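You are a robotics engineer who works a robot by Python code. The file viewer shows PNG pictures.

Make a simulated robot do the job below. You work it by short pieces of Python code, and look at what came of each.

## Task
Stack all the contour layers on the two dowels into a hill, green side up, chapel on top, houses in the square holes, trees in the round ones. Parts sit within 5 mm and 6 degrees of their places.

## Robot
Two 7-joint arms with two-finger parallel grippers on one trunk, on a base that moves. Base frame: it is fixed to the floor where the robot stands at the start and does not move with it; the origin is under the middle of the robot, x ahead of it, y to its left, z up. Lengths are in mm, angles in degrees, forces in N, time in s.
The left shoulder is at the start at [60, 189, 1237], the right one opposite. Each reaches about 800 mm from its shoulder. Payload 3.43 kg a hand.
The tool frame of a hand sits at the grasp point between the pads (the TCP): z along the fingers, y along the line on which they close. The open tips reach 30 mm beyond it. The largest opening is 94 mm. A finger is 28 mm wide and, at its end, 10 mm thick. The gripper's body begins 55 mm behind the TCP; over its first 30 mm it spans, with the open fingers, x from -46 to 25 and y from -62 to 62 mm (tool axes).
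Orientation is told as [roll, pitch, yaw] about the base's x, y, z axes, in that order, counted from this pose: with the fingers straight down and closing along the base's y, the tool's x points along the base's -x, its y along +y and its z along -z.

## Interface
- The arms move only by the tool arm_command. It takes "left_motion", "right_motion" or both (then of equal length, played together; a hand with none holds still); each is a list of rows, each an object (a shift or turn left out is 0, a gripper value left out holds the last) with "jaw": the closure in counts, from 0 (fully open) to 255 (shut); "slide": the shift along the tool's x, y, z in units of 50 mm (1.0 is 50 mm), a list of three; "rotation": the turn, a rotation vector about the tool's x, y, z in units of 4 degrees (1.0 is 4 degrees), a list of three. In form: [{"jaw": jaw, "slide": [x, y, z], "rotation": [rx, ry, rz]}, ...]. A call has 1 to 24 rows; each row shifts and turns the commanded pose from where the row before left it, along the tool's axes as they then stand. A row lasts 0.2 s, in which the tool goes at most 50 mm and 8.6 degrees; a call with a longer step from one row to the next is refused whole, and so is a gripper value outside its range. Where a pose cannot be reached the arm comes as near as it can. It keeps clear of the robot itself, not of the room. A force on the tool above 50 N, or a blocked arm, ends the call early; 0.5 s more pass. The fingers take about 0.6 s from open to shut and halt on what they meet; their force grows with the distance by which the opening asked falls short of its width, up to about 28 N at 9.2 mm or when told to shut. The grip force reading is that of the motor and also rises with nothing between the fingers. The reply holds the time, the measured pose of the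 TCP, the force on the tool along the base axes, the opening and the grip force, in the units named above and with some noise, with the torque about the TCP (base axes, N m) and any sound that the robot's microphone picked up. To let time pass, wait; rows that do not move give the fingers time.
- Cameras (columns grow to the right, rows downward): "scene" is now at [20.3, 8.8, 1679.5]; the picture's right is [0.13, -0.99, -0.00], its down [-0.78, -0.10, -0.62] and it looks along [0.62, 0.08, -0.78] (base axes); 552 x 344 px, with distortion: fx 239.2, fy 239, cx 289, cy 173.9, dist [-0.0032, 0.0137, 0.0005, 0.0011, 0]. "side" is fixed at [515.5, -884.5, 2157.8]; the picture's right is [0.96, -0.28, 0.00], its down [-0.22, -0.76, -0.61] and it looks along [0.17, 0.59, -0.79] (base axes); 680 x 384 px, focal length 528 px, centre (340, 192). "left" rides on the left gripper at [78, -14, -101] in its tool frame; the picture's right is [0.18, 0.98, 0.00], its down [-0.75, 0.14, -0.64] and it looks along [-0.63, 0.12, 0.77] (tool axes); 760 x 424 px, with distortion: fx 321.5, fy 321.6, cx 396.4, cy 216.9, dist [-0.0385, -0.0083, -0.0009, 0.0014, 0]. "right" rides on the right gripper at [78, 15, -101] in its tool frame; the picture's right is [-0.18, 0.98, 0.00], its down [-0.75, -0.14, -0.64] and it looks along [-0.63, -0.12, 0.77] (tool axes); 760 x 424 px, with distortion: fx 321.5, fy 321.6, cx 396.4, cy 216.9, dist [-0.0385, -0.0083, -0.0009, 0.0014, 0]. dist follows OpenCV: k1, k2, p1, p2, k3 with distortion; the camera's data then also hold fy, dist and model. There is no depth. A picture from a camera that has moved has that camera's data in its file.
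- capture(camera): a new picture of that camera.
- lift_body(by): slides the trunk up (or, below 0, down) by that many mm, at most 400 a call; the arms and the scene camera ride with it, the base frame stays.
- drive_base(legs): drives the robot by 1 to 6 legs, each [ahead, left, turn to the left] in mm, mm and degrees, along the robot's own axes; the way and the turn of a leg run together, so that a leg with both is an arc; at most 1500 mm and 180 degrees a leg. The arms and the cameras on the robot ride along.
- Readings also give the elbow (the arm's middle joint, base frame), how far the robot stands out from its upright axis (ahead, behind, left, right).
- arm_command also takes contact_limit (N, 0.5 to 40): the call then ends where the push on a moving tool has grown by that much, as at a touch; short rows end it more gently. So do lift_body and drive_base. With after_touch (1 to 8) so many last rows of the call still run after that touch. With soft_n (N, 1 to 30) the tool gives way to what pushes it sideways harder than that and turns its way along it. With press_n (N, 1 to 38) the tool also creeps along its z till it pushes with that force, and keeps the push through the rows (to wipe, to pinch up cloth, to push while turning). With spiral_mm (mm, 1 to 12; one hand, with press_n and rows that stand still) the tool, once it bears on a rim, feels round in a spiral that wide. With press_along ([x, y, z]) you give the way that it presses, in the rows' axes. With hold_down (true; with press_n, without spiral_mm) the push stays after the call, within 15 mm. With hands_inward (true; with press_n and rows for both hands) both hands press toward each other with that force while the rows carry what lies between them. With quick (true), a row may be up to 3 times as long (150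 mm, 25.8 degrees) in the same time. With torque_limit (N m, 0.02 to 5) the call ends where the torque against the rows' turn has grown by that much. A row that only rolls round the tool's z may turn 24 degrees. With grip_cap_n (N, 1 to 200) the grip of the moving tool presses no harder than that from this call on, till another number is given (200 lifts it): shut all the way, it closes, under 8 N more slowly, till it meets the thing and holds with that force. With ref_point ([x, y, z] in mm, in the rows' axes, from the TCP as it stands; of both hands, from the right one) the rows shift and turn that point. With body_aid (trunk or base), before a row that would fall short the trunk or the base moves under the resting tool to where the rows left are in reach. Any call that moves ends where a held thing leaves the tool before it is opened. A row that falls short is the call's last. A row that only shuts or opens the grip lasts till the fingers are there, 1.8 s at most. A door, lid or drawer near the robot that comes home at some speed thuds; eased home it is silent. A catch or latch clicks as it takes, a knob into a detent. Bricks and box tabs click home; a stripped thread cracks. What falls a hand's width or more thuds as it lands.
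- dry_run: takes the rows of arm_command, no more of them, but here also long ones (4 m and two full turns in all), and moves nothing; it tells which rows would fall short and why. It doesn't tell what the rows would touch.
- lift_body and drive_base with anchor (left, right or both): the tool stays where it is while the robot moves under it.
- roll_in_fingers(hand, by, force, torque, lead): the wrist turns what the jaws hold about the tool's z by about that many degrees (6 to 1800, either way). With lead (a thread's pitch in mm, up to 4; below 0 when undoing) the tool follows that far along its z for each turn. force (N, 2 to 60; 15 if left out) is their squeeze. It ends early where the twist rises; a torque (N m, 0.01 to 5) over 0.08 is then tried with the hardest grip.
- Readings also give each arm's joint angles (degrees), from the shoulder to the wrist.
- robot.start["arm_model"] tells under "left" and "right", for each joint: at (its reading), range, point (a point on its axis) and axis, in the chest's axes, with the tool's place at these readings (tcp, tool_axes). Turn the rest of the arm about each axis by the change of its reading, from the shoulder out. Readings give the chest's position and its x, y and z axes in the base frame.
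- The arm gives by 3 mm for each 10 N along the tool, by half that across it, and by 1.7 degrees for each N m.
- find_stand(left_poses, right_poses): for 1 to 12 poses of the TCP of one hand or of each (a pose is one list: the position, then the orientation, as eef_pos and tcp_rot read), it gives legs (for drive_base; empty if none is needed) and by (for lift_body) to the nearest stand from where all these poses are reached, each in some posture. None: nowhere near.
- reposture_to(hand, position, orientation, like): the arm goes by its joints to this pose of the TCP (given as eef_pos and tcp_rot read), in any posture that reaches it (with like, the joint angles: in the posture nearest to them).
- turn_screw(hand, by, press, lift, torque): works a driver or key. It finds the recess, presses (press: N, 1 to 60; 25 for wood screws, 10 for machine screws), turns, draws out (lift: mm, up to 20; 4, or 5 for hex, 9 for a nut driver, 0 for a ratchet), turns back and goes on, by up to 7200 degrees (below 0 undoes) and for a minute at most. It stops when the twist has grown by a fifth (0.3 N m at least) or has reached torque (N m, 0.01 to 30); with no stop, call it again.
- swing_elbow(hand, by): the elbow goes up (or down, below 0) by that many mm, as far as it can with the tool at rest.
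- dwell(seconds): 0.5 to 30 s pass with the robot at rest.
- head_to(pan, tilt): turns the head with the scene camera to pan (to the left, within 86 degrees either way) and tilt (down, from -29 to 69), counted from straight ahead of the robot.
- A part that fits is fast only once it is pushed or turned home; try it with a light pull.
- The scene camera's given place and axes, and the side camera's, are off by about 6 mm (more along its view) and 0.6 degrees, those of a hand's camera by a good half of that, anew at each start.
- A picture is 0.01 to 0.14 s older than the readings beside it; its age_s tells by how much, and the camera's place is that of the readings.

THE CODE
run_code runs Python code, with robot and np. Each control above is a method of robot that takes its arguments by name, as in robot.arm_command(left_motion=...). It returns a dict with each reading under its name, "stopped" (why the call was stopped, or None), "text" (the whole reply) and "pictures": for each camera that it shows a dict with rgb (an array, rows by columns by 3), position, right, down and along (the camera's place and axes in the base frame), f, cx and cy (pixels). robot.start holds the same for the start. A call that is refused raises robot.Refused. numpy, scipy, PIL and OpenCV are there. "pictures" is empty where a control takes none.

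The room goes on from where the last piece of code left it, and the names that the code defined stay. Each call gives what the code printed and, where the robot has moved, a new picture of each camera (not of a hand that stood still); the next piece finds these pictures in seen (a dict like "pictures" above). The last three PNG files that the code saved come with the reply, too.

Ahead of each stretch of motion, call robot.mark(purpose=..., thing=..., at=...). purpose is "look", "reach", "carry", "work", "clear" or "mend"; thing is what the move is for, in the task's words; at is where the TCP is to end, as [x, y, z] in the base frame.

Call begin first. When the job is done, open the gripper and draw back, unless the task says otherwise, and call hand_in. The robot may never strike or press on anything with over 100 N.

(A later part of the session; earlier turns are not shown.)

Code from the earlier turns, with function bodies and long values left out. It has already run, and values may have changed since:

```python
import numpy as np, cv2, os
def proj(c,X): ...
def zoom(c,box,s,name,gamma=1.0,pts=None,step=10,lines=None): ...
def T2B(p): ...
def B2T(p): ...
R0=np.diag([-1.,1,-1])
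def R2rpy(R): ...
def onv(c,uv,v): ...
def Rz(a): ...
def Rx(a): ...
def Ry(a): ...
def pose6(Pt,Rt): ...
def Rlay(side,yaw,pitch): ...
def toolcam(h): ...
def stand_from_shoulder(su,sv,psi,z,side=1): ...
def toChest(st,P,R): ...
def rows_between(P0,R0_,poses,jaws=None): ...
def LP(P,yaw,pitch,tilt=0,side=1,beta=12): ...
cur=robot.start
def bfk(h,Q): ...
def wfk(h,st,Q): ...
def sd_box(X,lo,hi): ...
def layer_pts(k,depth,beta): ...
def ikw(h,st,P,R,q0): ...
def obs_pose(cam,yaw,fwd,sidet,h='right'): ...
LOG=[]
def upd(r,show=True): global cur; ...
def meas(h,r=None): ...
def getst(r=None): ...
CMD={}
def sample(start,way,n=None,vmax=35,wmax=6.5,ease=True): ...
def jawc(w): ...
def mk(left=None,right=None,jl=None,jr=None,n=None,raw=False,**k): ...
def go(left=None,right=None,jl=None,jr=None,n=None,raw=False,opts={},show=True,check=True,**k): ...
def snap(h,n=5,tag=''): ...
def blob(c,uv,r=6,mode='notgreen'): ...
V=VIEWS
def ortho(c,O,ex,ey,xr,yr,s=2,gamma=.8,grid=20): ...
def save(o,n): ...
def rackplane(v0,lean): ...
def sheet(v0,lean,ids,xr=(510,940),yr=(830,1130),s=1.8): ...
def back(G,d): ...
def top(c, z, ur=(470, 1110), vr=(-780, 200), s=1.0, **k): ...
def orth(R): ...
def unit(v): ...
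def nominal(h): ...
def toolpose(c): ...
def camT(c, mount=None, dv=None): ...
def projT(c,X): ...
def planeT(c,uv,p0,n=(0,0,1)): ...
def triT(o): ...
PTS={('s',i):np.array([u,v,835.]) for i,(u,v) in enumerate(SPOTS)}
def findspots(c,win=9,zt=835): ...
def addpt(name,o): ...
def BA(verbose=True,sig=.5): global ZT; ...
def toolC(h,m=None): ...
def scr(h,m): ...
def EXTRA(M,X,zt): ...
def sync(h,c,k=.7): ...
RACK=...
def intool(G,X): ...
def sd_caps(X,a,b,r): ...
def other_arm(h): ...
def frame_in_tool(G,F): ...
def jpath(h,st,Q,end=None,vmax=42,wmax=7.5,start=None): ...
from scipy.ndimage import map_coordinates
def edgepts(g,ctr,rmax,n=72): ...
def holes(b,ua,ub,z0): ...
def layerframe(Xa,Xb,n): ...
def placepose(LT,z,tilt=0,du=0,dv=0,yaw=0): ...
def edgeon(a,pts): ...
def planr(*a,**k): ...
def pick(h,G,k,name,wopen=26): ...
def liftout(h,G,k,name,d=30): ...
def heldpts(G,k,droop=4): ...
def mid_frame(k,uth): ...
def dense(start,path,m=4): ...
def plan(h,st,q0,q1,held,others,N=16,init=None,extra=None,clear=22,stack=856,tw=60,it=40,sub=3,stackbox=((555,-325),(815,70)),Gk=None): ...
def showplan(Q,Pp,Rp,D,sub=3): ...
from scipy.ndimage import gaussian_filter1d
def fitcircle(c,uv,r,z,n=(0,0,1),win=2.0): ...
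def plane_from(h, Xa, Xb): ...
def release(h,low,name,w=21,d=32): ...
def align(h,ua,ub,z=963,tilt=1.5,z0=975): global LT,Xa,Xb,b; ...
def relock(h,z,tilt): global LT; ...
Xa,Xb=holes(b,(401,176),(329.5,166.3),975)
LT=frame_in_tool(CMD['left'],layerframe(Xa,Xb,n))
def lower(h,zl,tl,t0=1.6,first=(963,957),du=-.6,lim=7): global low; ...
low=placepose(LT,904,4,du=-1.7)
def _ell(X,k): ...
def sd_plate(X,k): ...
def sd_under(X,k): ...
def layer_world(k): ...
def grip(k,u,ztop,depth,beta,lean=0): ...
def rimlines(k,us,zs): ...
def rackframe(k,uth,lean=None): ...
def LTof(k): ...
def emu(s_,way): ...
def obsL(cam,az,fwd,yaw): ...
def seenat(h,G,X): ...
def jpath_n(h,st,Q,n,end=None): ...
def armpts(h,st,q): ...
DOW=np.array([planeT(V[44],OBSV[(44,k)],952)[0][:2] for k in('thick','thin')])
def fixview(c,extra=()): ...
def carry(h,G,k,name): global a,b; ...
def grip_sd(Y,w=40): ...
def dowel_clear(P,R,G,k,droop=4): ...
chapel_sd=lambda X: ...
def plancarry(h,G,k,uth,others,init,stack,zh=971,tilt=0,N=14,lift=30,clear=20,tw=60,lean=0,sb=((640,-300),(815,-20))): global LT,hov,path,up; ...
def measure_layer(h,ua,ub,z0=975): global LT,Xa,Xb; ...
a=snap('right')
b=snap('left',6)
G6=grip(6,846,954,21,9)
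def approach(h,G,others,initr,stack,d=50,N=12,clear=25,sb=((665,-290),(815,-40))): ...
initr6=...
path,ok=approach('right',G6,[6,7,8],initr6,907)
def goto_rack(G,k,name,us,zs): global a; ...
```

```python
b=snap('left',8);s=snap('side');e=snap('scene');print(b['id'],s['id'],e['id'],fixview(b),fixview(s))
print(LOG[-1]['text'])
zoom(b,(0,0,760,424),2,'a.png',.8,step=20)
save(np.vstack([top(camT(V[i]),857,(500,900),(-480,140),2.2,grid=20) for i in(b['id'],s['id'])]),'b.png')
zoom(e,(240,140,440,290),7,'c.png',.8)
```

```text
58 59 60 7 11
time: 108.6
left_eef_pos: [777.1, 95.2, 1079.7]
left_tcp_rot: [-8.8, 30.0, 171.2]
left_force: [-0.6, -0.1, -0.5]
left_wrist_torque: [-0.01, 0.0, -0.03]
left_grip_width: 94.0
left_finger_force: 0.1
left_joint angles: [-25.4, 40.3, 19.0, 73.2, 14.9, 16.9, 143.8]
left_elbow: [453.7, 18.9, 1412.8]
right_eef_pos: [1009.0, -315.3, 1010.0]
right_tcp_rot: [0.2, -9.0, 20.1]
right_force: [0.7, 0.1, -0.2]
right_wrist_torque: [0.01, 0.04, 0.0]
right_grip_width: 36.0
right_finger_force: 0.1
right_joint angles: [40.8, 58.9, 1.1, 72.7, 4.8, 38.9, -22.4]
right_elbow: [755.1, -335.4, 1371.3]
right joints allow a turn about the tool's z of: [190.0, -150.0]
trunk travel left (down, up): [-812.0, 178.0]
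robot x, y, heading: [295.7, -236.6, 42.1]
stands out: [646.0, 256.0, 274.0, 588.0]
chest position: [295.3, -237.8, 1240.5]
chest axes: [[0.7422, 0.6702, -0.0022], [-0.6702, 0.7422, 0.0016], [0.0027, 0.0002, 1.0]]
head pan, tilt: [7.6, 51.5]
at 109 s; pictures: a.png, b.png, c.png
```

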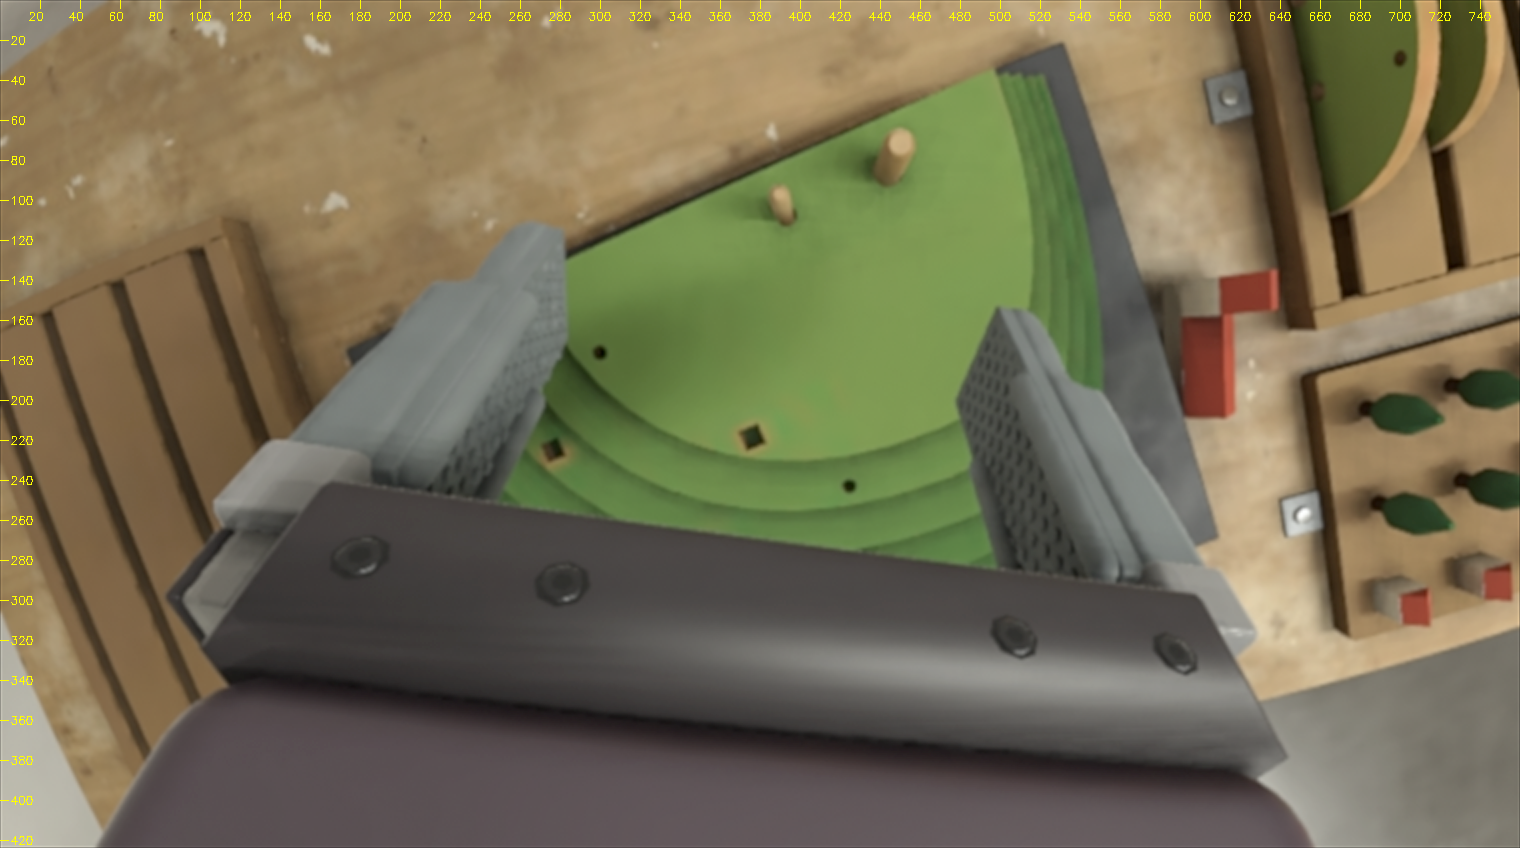

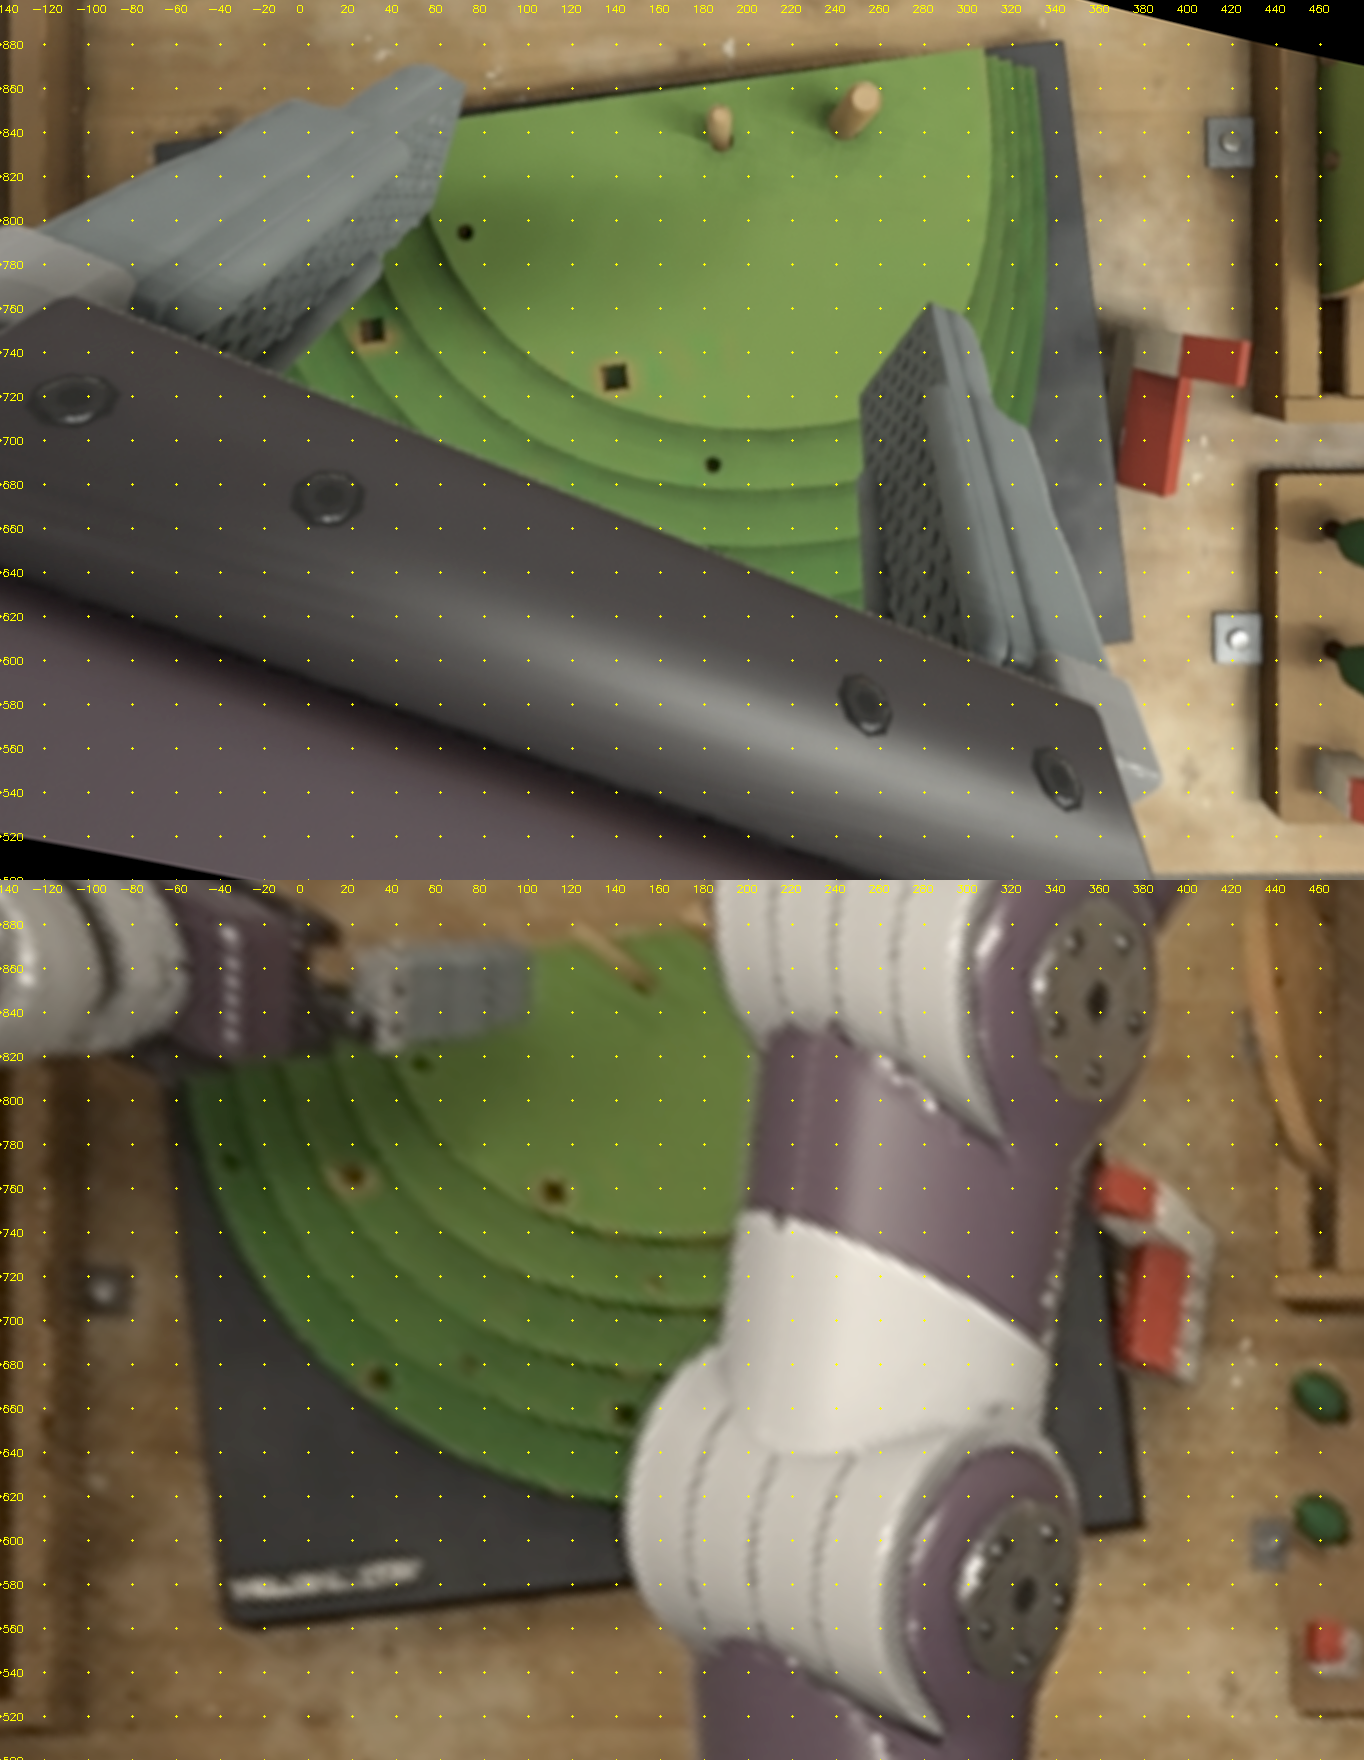

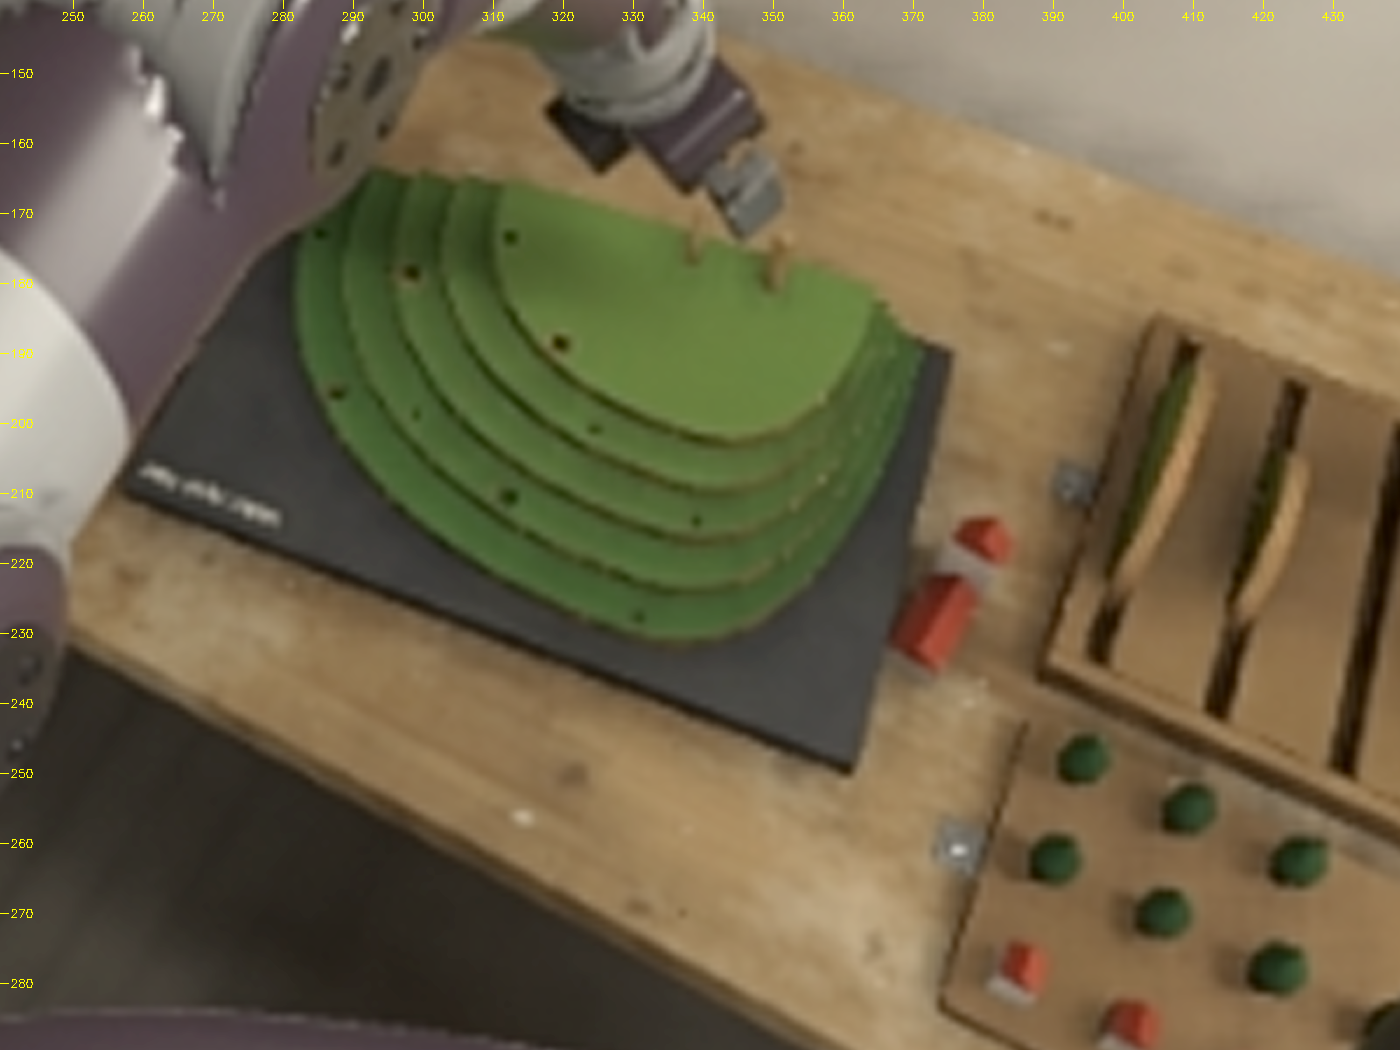

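```python
def refine_corner(c,X0,d1,d2,z,L=(6,40)):
    # board corner from its two edges (dark inside), d1,d2 along the edges
    cc=camT(c);g=c['rgb'].astype(float);g=g[...,0]-g[...,2];lines=[]
    for d,o in((d1,d2),(d2,d1)):
        d=np.r_[d,0];o=np.r_[o,0];ss=np.linspace(*L,18);tt=np.linspace(-5,5,51);X=np.r_[X0[:2],z]+ss[:,None,None]*d+tt[None,:,None]*o
        q=proj(cc,T2B(X.reshape(-1,3)));p=map_coordinates(g,[q[:,1],q[:,0]],order=1).reshape(18,51);gr=-gaussian_filter1d(p,2,axis=1,order=1);w=np.maximum(gr-.5*gr.max(1,keepdims=True),0)+1e-9;k=(w*tt).sum(1)/w.sum(1)
        lines.append(np.polyfit(ss,k,1))
    return np.r_[X0[:2],z]+np.r_[d2,0]*lines[0][1]+np.r_[d1,0]*lines[1][1]
b=V[58];C_=planeT(b,[(531.5,21.3),(609.3,268),(173,175)],857);print(C_)
B0={k:PTS[k].copy() for k in('bBR','bFR','bBL','bFL')};print(B0);DOW0=DOW.copy()
def rigid2(A,B):
    A=np.array(A)[:,:2];B=np.array(B)[:,:2];a=A-A.mean(0);b_=B-B.mean(0);an=np.arctan2((a[:,0]*b_[:,1]-a[:,1]*b_[:,0]).sum(),(a*b_).sum());R=Rz(np.degrees(an))[:2,:2]
    t=B.mean(0)-R@A.mean(0);return R,t,np.degrees(an),np.linalg.norm(A@R.T+t-B,axis=1)
BR_,Bt_,an,er=rigid2([B0['bBR'],B0['bFR'],B0['bBL']],C_);ctr=np.mean(list(B0.values()),0)[:2];print(an,er,'centre shift',BR_@ctr+Bt_-ctr)
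UTH={1:629,2:636,3:646,4:657,5:895,6:884,7:874,8:865};BOARD=(BR_,Bt_);NL=5
def sd_hill(X,nl=None):
    nl=NL if nl is None else nl;Y=(X[...,:2]-BOARD[1])@BOARD[0];Y=(Y-DOW0[0])@Rz(.5)[:2,:2];s=Y[...,1];t=-Y[...,0];z=X[...,2]
    def ext(d,h): return np.where((d>0)&(h>0),np.hypot(d,h),np.maximum(d,h))
    out=ext(np.maximum(np.abs(s-95.5)-208,np.abs(t-100)-137),z-857)
    for k in range(1,nl+1):
        d,_=_ell(np.stack([UTH[k]+RACK[k][5]*s,0*s,868+t],-1),k);out=np.minimum(out,ext(np.maximum(d,-22-t),z-(857.5+10*k)))
    for s0,r in((0,6),(48.2,4)): out=np.minimum(out,ext(np.hypot(s-s0,t)-r,z-953))
    return out
def hand_pts(w):
    p=[[x,y,z] for x in(-25,0,25) for y in(-48,-24,0,24,48) for z in(-55,)]+[[x,y,z] for x in(-27,0,27) for y in(-50.5,50.5) for z in(-80,-105,-130)]+[[-46,y,z] for y in(-25,25) for z in(-75,-125)]
    p+=[[x,s*(w/2+t),z] for x in(-14,14) for s in(-1,1) for t,z in((0,30),(8.5,30),(15,3),(15,-25),(15,-52))]+[[x,y,z] for x,z in((70,-98),(92,-112),(80,-130)) for y in(-30,30)]+[[38*np.cos(a),38*np.sin(a),z] for a in np.arange(0,6.28,1.047) for z in(-150,-205)]
    return np.array(p,float)
def world(G,pts): return pts@G[1].T+G[0]
# replay the move that hit
BOARD=(np.eye(2),np.zeros(2));print('replay',[round(sd_hill(world(G,hand_pts(26))).min(),1) for G in path[:8]]);BOARD=(BR_,Bt_)
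```

```text
[[ 881.1 -343.3  857. ]
 [ 609.1 -375.3  857. ]
 [ 833.8   69.7  857. ]]
{'bBR': array([ 826.7, -331.7,  856.9]), 'bFR': array([ 554. , -332.8,  856.8]), 'bBL': array([822.9,  83.4, 856.8]), 'bFL': array([549.5,  82. , 856.9])}
6.110704288399139 [0.4 1.7 1.3] centre shift [ 33.1 -27.9]
replay [np.float64(1.3), np.float64(0.6), np.float64(1.8), np.float64(3.3), np.float64(4.8), np.float64(17.2), np.float64(35.4), np.float64(54.3)]
at 109 s; pictures: none, as the robot has not moved
```

```python
def cornerpose(C,yawb,off=0,beta=10,zc=855,zt=20):
    # tool x along the corner's bisector, into the board
    R=Ry(-beta)@Rz(yawb-45)@R0;bd=Rz(yawb)@np.array([-1,1,0])/np.sqrt(2)
    return np.r_[C[:2],zc]-bd*off-R@np.array([-1,0,zt]),R
C0_=C_[0];C1_=B0['bBR'];y0=an+.4
p0=cornerpose(C0_,y0,10);hp=hand_pts(30);print(p0[0],'lowest',world(p0,hp)[:,2].min())
def boardat(f):
    Cc=C0_[:2]+f*(C1_[:2]-C0_[:2]);R=Rz(an*(1-f))[:2,:2];return Cc,(R,Cc-R@B0['bBR'][:2])
body=hp[hp[:,2]<10]
for f in(0,.5,1):
    Cc,BOARD=boardat(f);G=cornerpose(Cc,.4+an*(1-f));print(f,'body',sd_hill(world(G,body)).min().round(1),'tips',np.sort(sd_hill(world(G,hp)))[:3].round(1),'obs',other_arm('left')(world(G,hp)).min().round(),'chapel',chapel_sd(world(G,hp)).min().round(),ikw('right',getst(),*G,cur['right_joint angles']))
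BOARD=(BR_,Bt_)
above=(p0[0]+[0,0,70],p0[1]);mid=(np.array([862,-490,1005.]),Ry(-10)@Rz(-20)@R0)
way=[mid,(p0[0]+[-2,-18,112],p0[1]),above,p0];w=sample(CMD['right'],way,vmax=38)
print(len(w),[(round(sd_hill(world(G,hp)).min()),round(min(sd_plate(world(G,hp),k).min() for k in(6,7,8))),round(other_arm('left')(world(G,hp)).min())) for G in w])
print(robot.dry_run(right_motion=rows_between(*CMD['right'],w+[cornerpose(C1_,.4)]))['text'])
```

```text
[ 884.7 -348.9  874.6] lowest 840.573423553056
0 body 13.8 tips [0.  1.3 6. ] obs 73.0 chapel 53.0 (array([ 7.6, 84.6, -1.4, 50.9, -4.2, 36.3, 56.1]), np.float64(0.023615817955172758))
0.5 body 13.9 tips [-0.1  1.3  5.9] obs 58.0 chapel 28.0 (array([ 6.2, 77.8,  2.6, 60.9, -5.6, 29.1, 62.1]), np.float64(0.03568086710620528))
1 body 13.9 tips [-0.2  1.2  5.8] obs 46.0 chapel 21.0 (array([ 4.6, 72.5,  6. , 68.8, -7.6, 23.2, 68.7]), np.float64(0.1710067847104428))
12 [(276, 25, 325), (243, 37, 288), (212, 66, 253), (183, 50, 213), (156, 44, 169), (131, 38, 124), (100, 51, 88), (74, 69, 67), (42, 78, 50), (24, 69, 58), (7, 56, 71), (7, 54, 80)]
every row is in reach
at 109 s; pictures: scene, side
```

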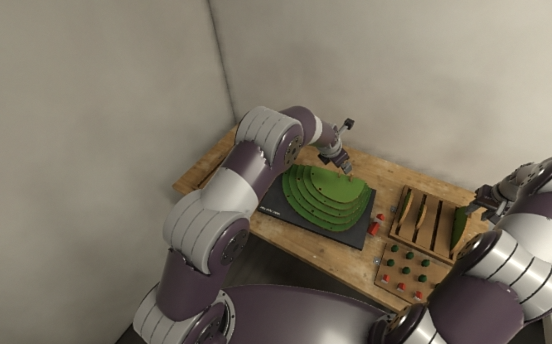

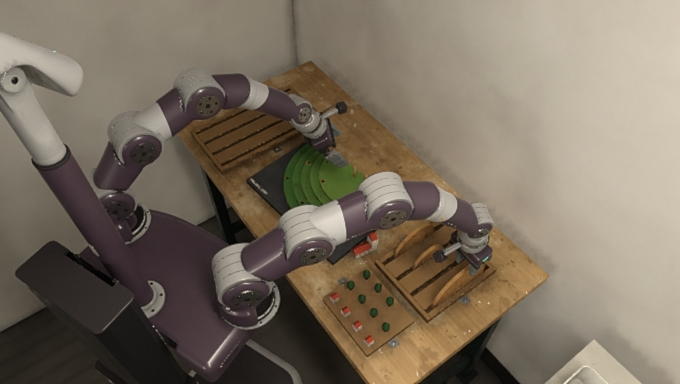

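```python
ZT_=23.5;p0=cornerpose(C0_,y0,10,zt=ZT_);above=(p0[0]+[0,0,28],p0[1]);print(world(p0,hp)[:,2].min())
robot.mark(purpose='mend',thing='base board of the hill',at=list(T2B(cornerpose(C1_,.4,zt=ZT_)[0])))
r=go(right=[mid,(p0[0]+[-2,-18,110],p0[1]),(p0[0]+[0,0,62],p0[1]),above],jr=jawc(30),vmax=38)
a=snap('right');print(a['id'],fixview(a));sync('right',a)
eu=Rz(y0)@[1,0,0];ev=Rz(y0)@[0,1,0]
zoom(a,(200,0,600,280),3,'a.png',.8,step=20,lines=[projT(a,[C0_-eu*60,C0_,C0_+ev*60])])
```

```text
844.0202506885987
t 111.4 stopped: None
  left [ 762.4 -177.7 1079.7] [ -8.8  30.  151.1] F [0.9 1.3 0.3] T [0.02, -0.02, -0.04] w 94.0 0.0 q [-25.5, 40.3, 19.0, 73.4, 14.6, 16.8, 144.1]
  right [ 886.2 -347.5  904.1] [  5.9  -7.8 -39. ] F [0.9 1.  0.3] T [-0.02, 0.02, -0.04] w 29.6 0.0 q [8.3, 79.8, 0.4, 51.3, -4.0, 38.8, 55.3]
  > right joints allow a turn about the tool's z of: [110.0, -220.0]
  chest [295.8, -237.2, 1241.0]
   right rows 12 meas-cmd [ 2.1  1.4 -1.9] [-0.27, 0.24, -0.13]
61 2
at 111 s; pictures: scene, right, side, a.png
```

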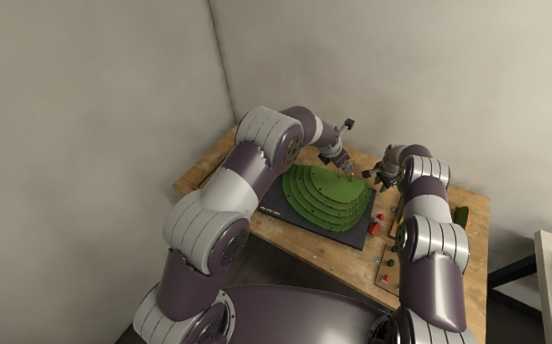

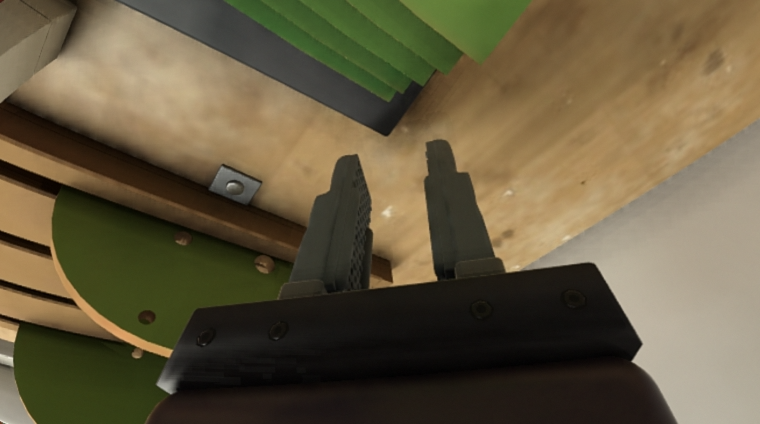

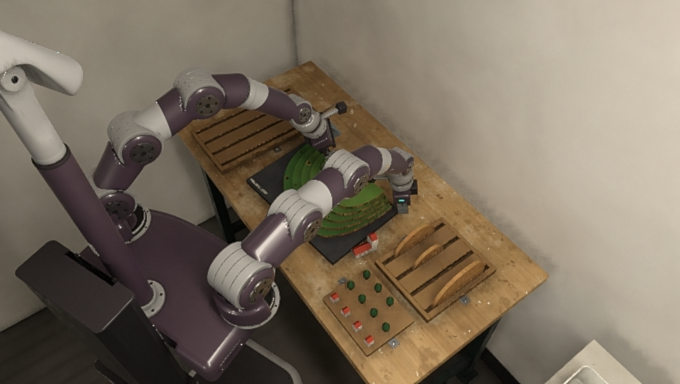

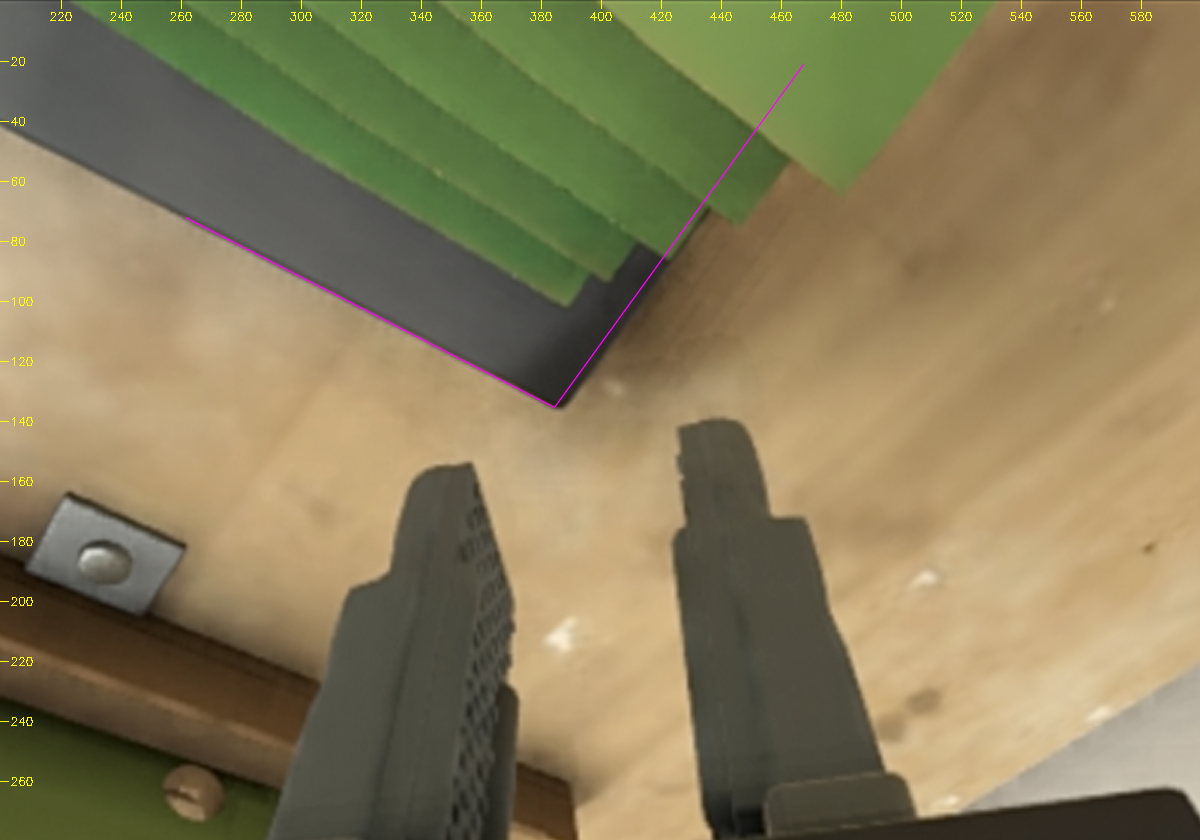

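```python
def pushpose(f,off=0): return cornerpose(boardat(f)[0],.4+an*(1-f),off,zt=ZT_)
w=[(p0[0]+[0,0,10],p0[1]),pushpose(0,8),pushpose(0,0),pushpose(.25),pushpose(.5),pushpose(.75)]
r=go(right=w,raw=True,opts=dict(contact_limit=28))
b=snap('left',5);a=snap('right');print(b['id'],fixview(b),a['id'],fixview(a))
BOARD=boardat(.75)[1];cur_=lambda X:np.c_[np.array(X)[:,:2]@BOARD[0].T+BOARD[1],np.array(X)[:,2]]
outl=np.array([B0[k] for k in('bBL','bBR','bFR','bFL','bBL')]);outl=np.concatenate([np.linspace(p,q,12) for p,q in zip(outl[:-1],outl[1:])])
zoom(b,(0,0,760,424),2,'a.png',.8,step=20,lines=[projT(b,cur_(outl))],pts=projT(b,cur_(np.c_[DOW0,[952,952]])))
```

```text
t 114.9 stopped: None
  left [ 762.8 -178.  1079.6] [ -8.8  30.  151.1] F [-0.1 -0.3  0. ] T [-0.02, 0.01, -0.01] w 94.0 0.0 q [-25.4, 40.2, 19.0, 73.4, 14.8, 16.8, 143.9]
  right [ 837.9 -335.7  880.7] [  7.1  -7.7 -43.4] F [ 7.4 -6.   4.7] T [-0.11, -0.1, 0.02] w 31.7 5.6 q [5.5, 71.7, 8.4, 64.2, -7.5, 25.6, 66.0]
  > right joints allow a turn about the tool's z of: [100.0, -230.0]
  chest [296.9, -237.7, 1240.7]
   right rows 6 meas-cmd [ 2.4 -1.8  2.7] [-0.12, -0.46, 0.14]
62 9 63 0
at 115 s; pictures: scene, right, side, a.png
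```

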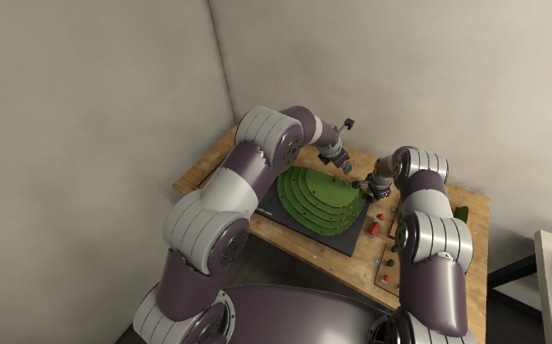

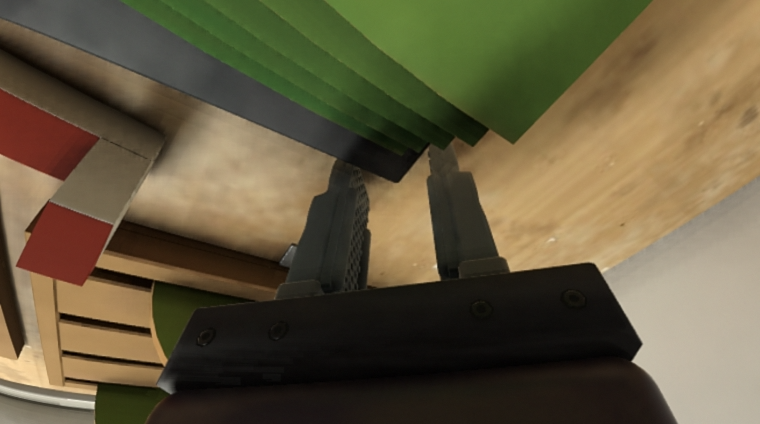

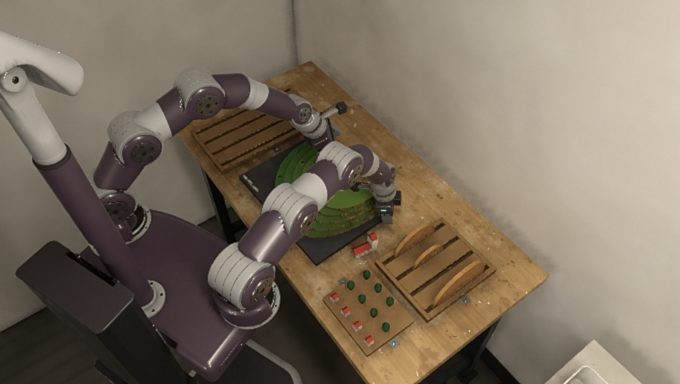

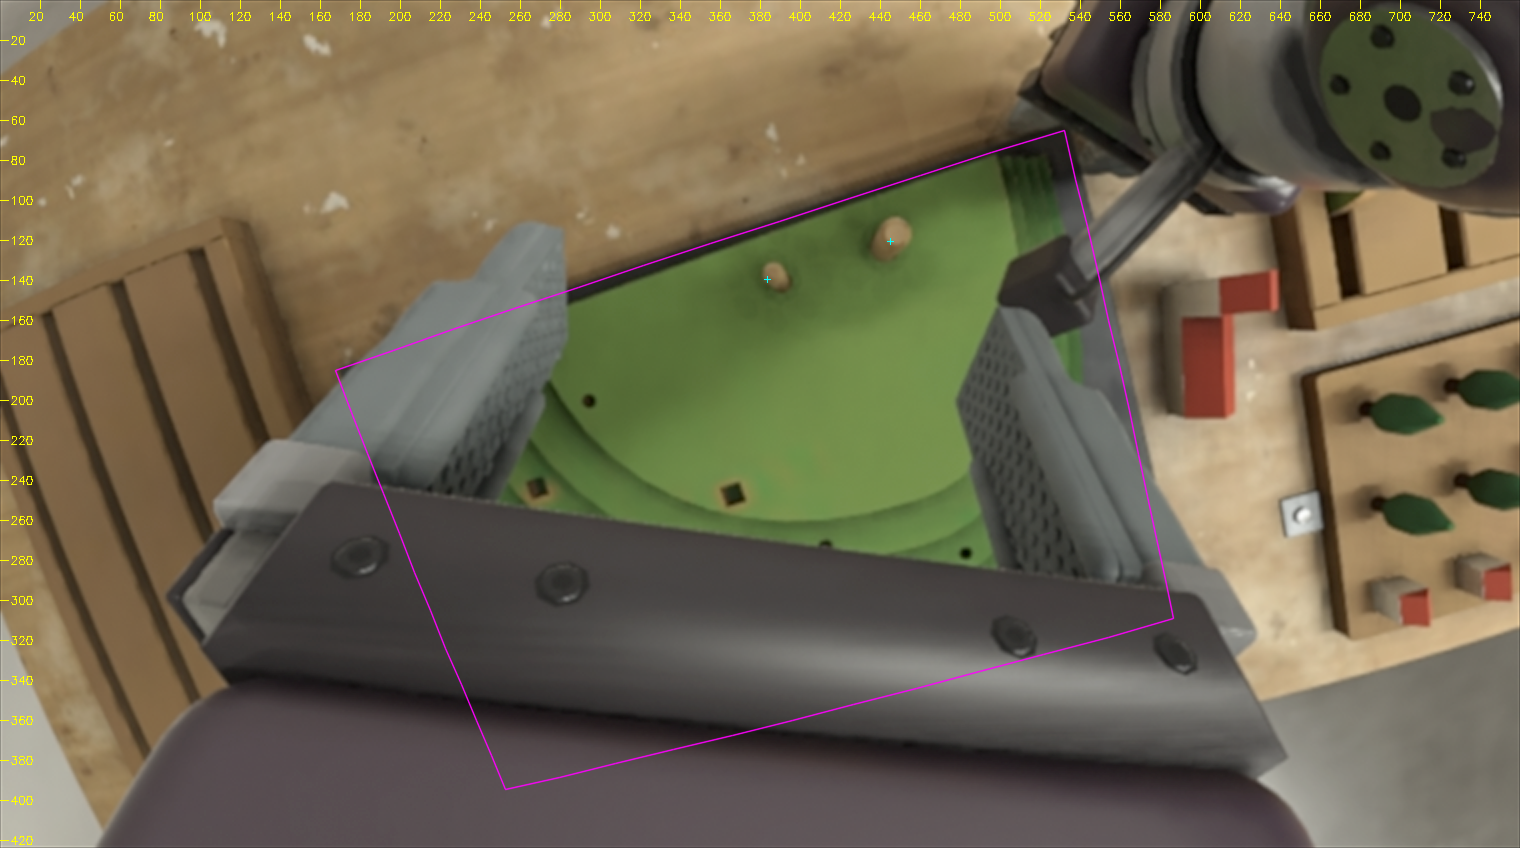

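```python
r=go(right=[pushpose(.9,-2),pushpose(1,-3.2)],raw=True,opts=dict(contact_limit=20))
BOARD=(np.eye(2),np.zeros(2));pe=pushpose(1,7);pre6=back(G6,45)
way=[pe,(pe[0]+[2,-3,45],pe[1]),(pe[0]+[6,-22,108],Ry(-10)@Rz(-40)@R0),(np.array([838,-470,1008.]),Ry(-9.5)@Rz(-20)@R0),(pre6[0]+[0,25,10],pre6[1]),pre6]
w=[pe]+sample(pe,way[1:],vmax=38);hp=hand_pts(36)
ch=[(round(sd_hill(world(G,hp)).min()),round(min(sd_plate(world(G,hp),k).min() for k in(6,7,8))),round(other_arm('left')(world(G,hp)).min()),round(chapel_sd(world(G,hp)).min())) for G in w];print(len(w),ch)
```

```text
t 116.0 stopped: None
  left [ 763.1 -177.7 1078.5] [ -8.9  30.  151.1] F [-0.5  0.2  0.2] T [0.01, 0.02, -0.01] w 94.0 0.2 q [-25.4, 40.1, 19.1, 73.5, 15.0, 16.8, 143.7]
  right [ 823.7 -332.7  880.8] [  7.5  -7.6 -45.4] F [ 10.6 -11.3   3.1] T [-0.28, -0.16, -0.06] w 32.1 6.7 q [4.4, 68.9, 10.5, 68.0, -8.9, 22.6, 70.3]
  > right joints allow a turn about the tool's z of: [100.0, -240.0]
  chest [296.5, -239.1, 1241.7]
   right rows 2 meas-cmd [ 4.1 -4.   2.8] [-0.04, -0.66, -0.3]
14 [(7, 69, 46, 21), (10, 73, 31, 28), (29, 83, 14, 35), (55, 79, 18, 51), (78, 70, 39, 66), (104, 52, 71, 75), (135, 44, 114, 89), (160, 48, 160, 104), (186, 51, 203, 117), (215, 67, 237, 138), (246, 52, 272, 165), (277, 33, 306, 193), (299, 29, 332, 215), (307, 26, 344, 224)]
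at 116 s; pictures: scene, right, side
```

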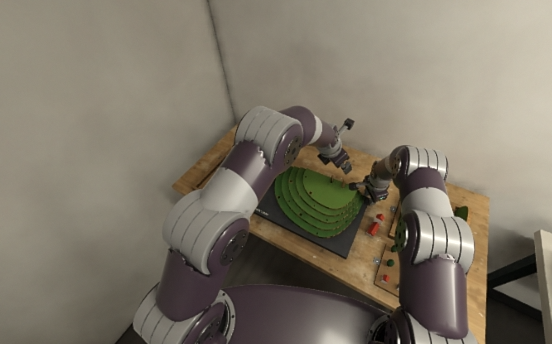

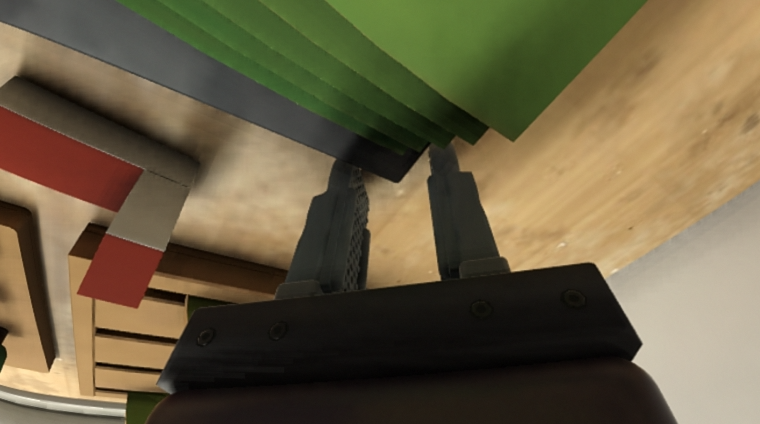

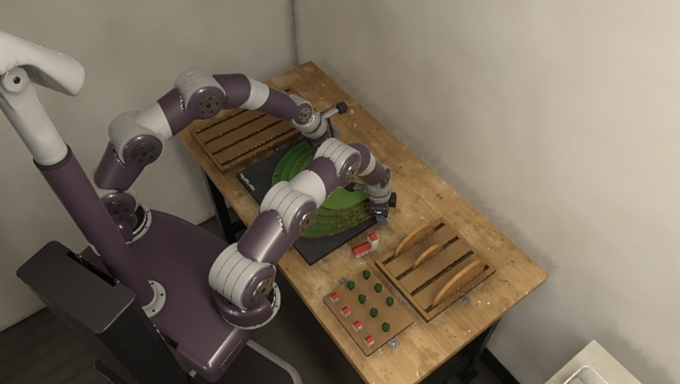

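```python
a=snap('right');idch=a['id'];print(idch)
way=[pe,(pe[0]+[8,-14,45],pe[1]),(pe[0]+[12,-45,105],Ry(-10)@Rz(-38)@R0),(np.array([840,-480,1006.]),Ry(-9.5)@Rz(-20)@R0),(pre6[0]+[0,25,10],pre6[1]),pre6]
w=[pe]+sample(pe,way[1:],vmax=38)
ch=np.array([(round(sd_hill(world(G,hp)).min()),round(min(sd_plate(world(G,hp),k).min() for k in(6,7,8))),round(other_arm('left')(world(G,hp)).min()),round(chapel_sd(world(G,hp)).min())) for G in w]);print(len(w),ch.min(0))
robot.mark(purpose='reach',thing='sixth contour layer',at=list(T2B(G6[0])))
r=go(right=w,jr=[None]*4+[jawc(36)]+[None]*(len(w)-5),raw=True)
b=snap('left',8);a=snap('right');print(b['id'],fixview(b),a['id'],fixview(a));sync('right',a)
zoom(b,(150,50,640,300),3,'a.png',.8,step=20,lines=[projT(b,outl)],pts=projT(b,np.c_[DOW0,[952,952]]))
zoom(b,(365,110,465,165),13,'b.png',1,pts=projT(b,np.c_[DOW0,[952,952]]))
zoom(a,(260,0,540,280),3,'c.png',.7,step=20,lines=[projT(a,X) for X in rimlines(6,[790,810,830,850,870,890,910],[935,946,952,955,954,949,932])])
```

```text
64
13 [ 7 26 25 21]
t 116.9 stopped: stopped in row 3 (right hand): the held thing left the tool; the commanded pose is now the measured one
  left [ 764.  -176.4 1079.7] [ -8.8  30.  151.1] F [ 0.2 -1.6 -1. ] T [-0.03, -0.01, -0.05] w 94.0 0.0 q [-25.5, 40.4, 18.9, 73.2, 14.6, 16.9, 144.1]
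  right [ 828.5 -337.9  885.4] [  7.1  -6.9 -45. ] F [ 0.2 -0.1  0.3] T [-0.0, -0.01, 0.02] w 29.5 0.0 q [5.6, 69.1, 9.9, 66.8, -6.5, 24.7, 66.7]
  > right joints allow a turn about the tool's z of: [100.0, -240.0]
  > stopped in row 3 (right hand): the held thing left the tool; the commanded pose is now the measured one
  chest [294.9, -236.4, 1241.0]
   right rows 13 meas-cmd [0. 0. 0.] [0.0, 0.0, 0.0]
65 9 66 0
at 117 s; pictures: scene, right, side, a.png, b.png, c.png
```

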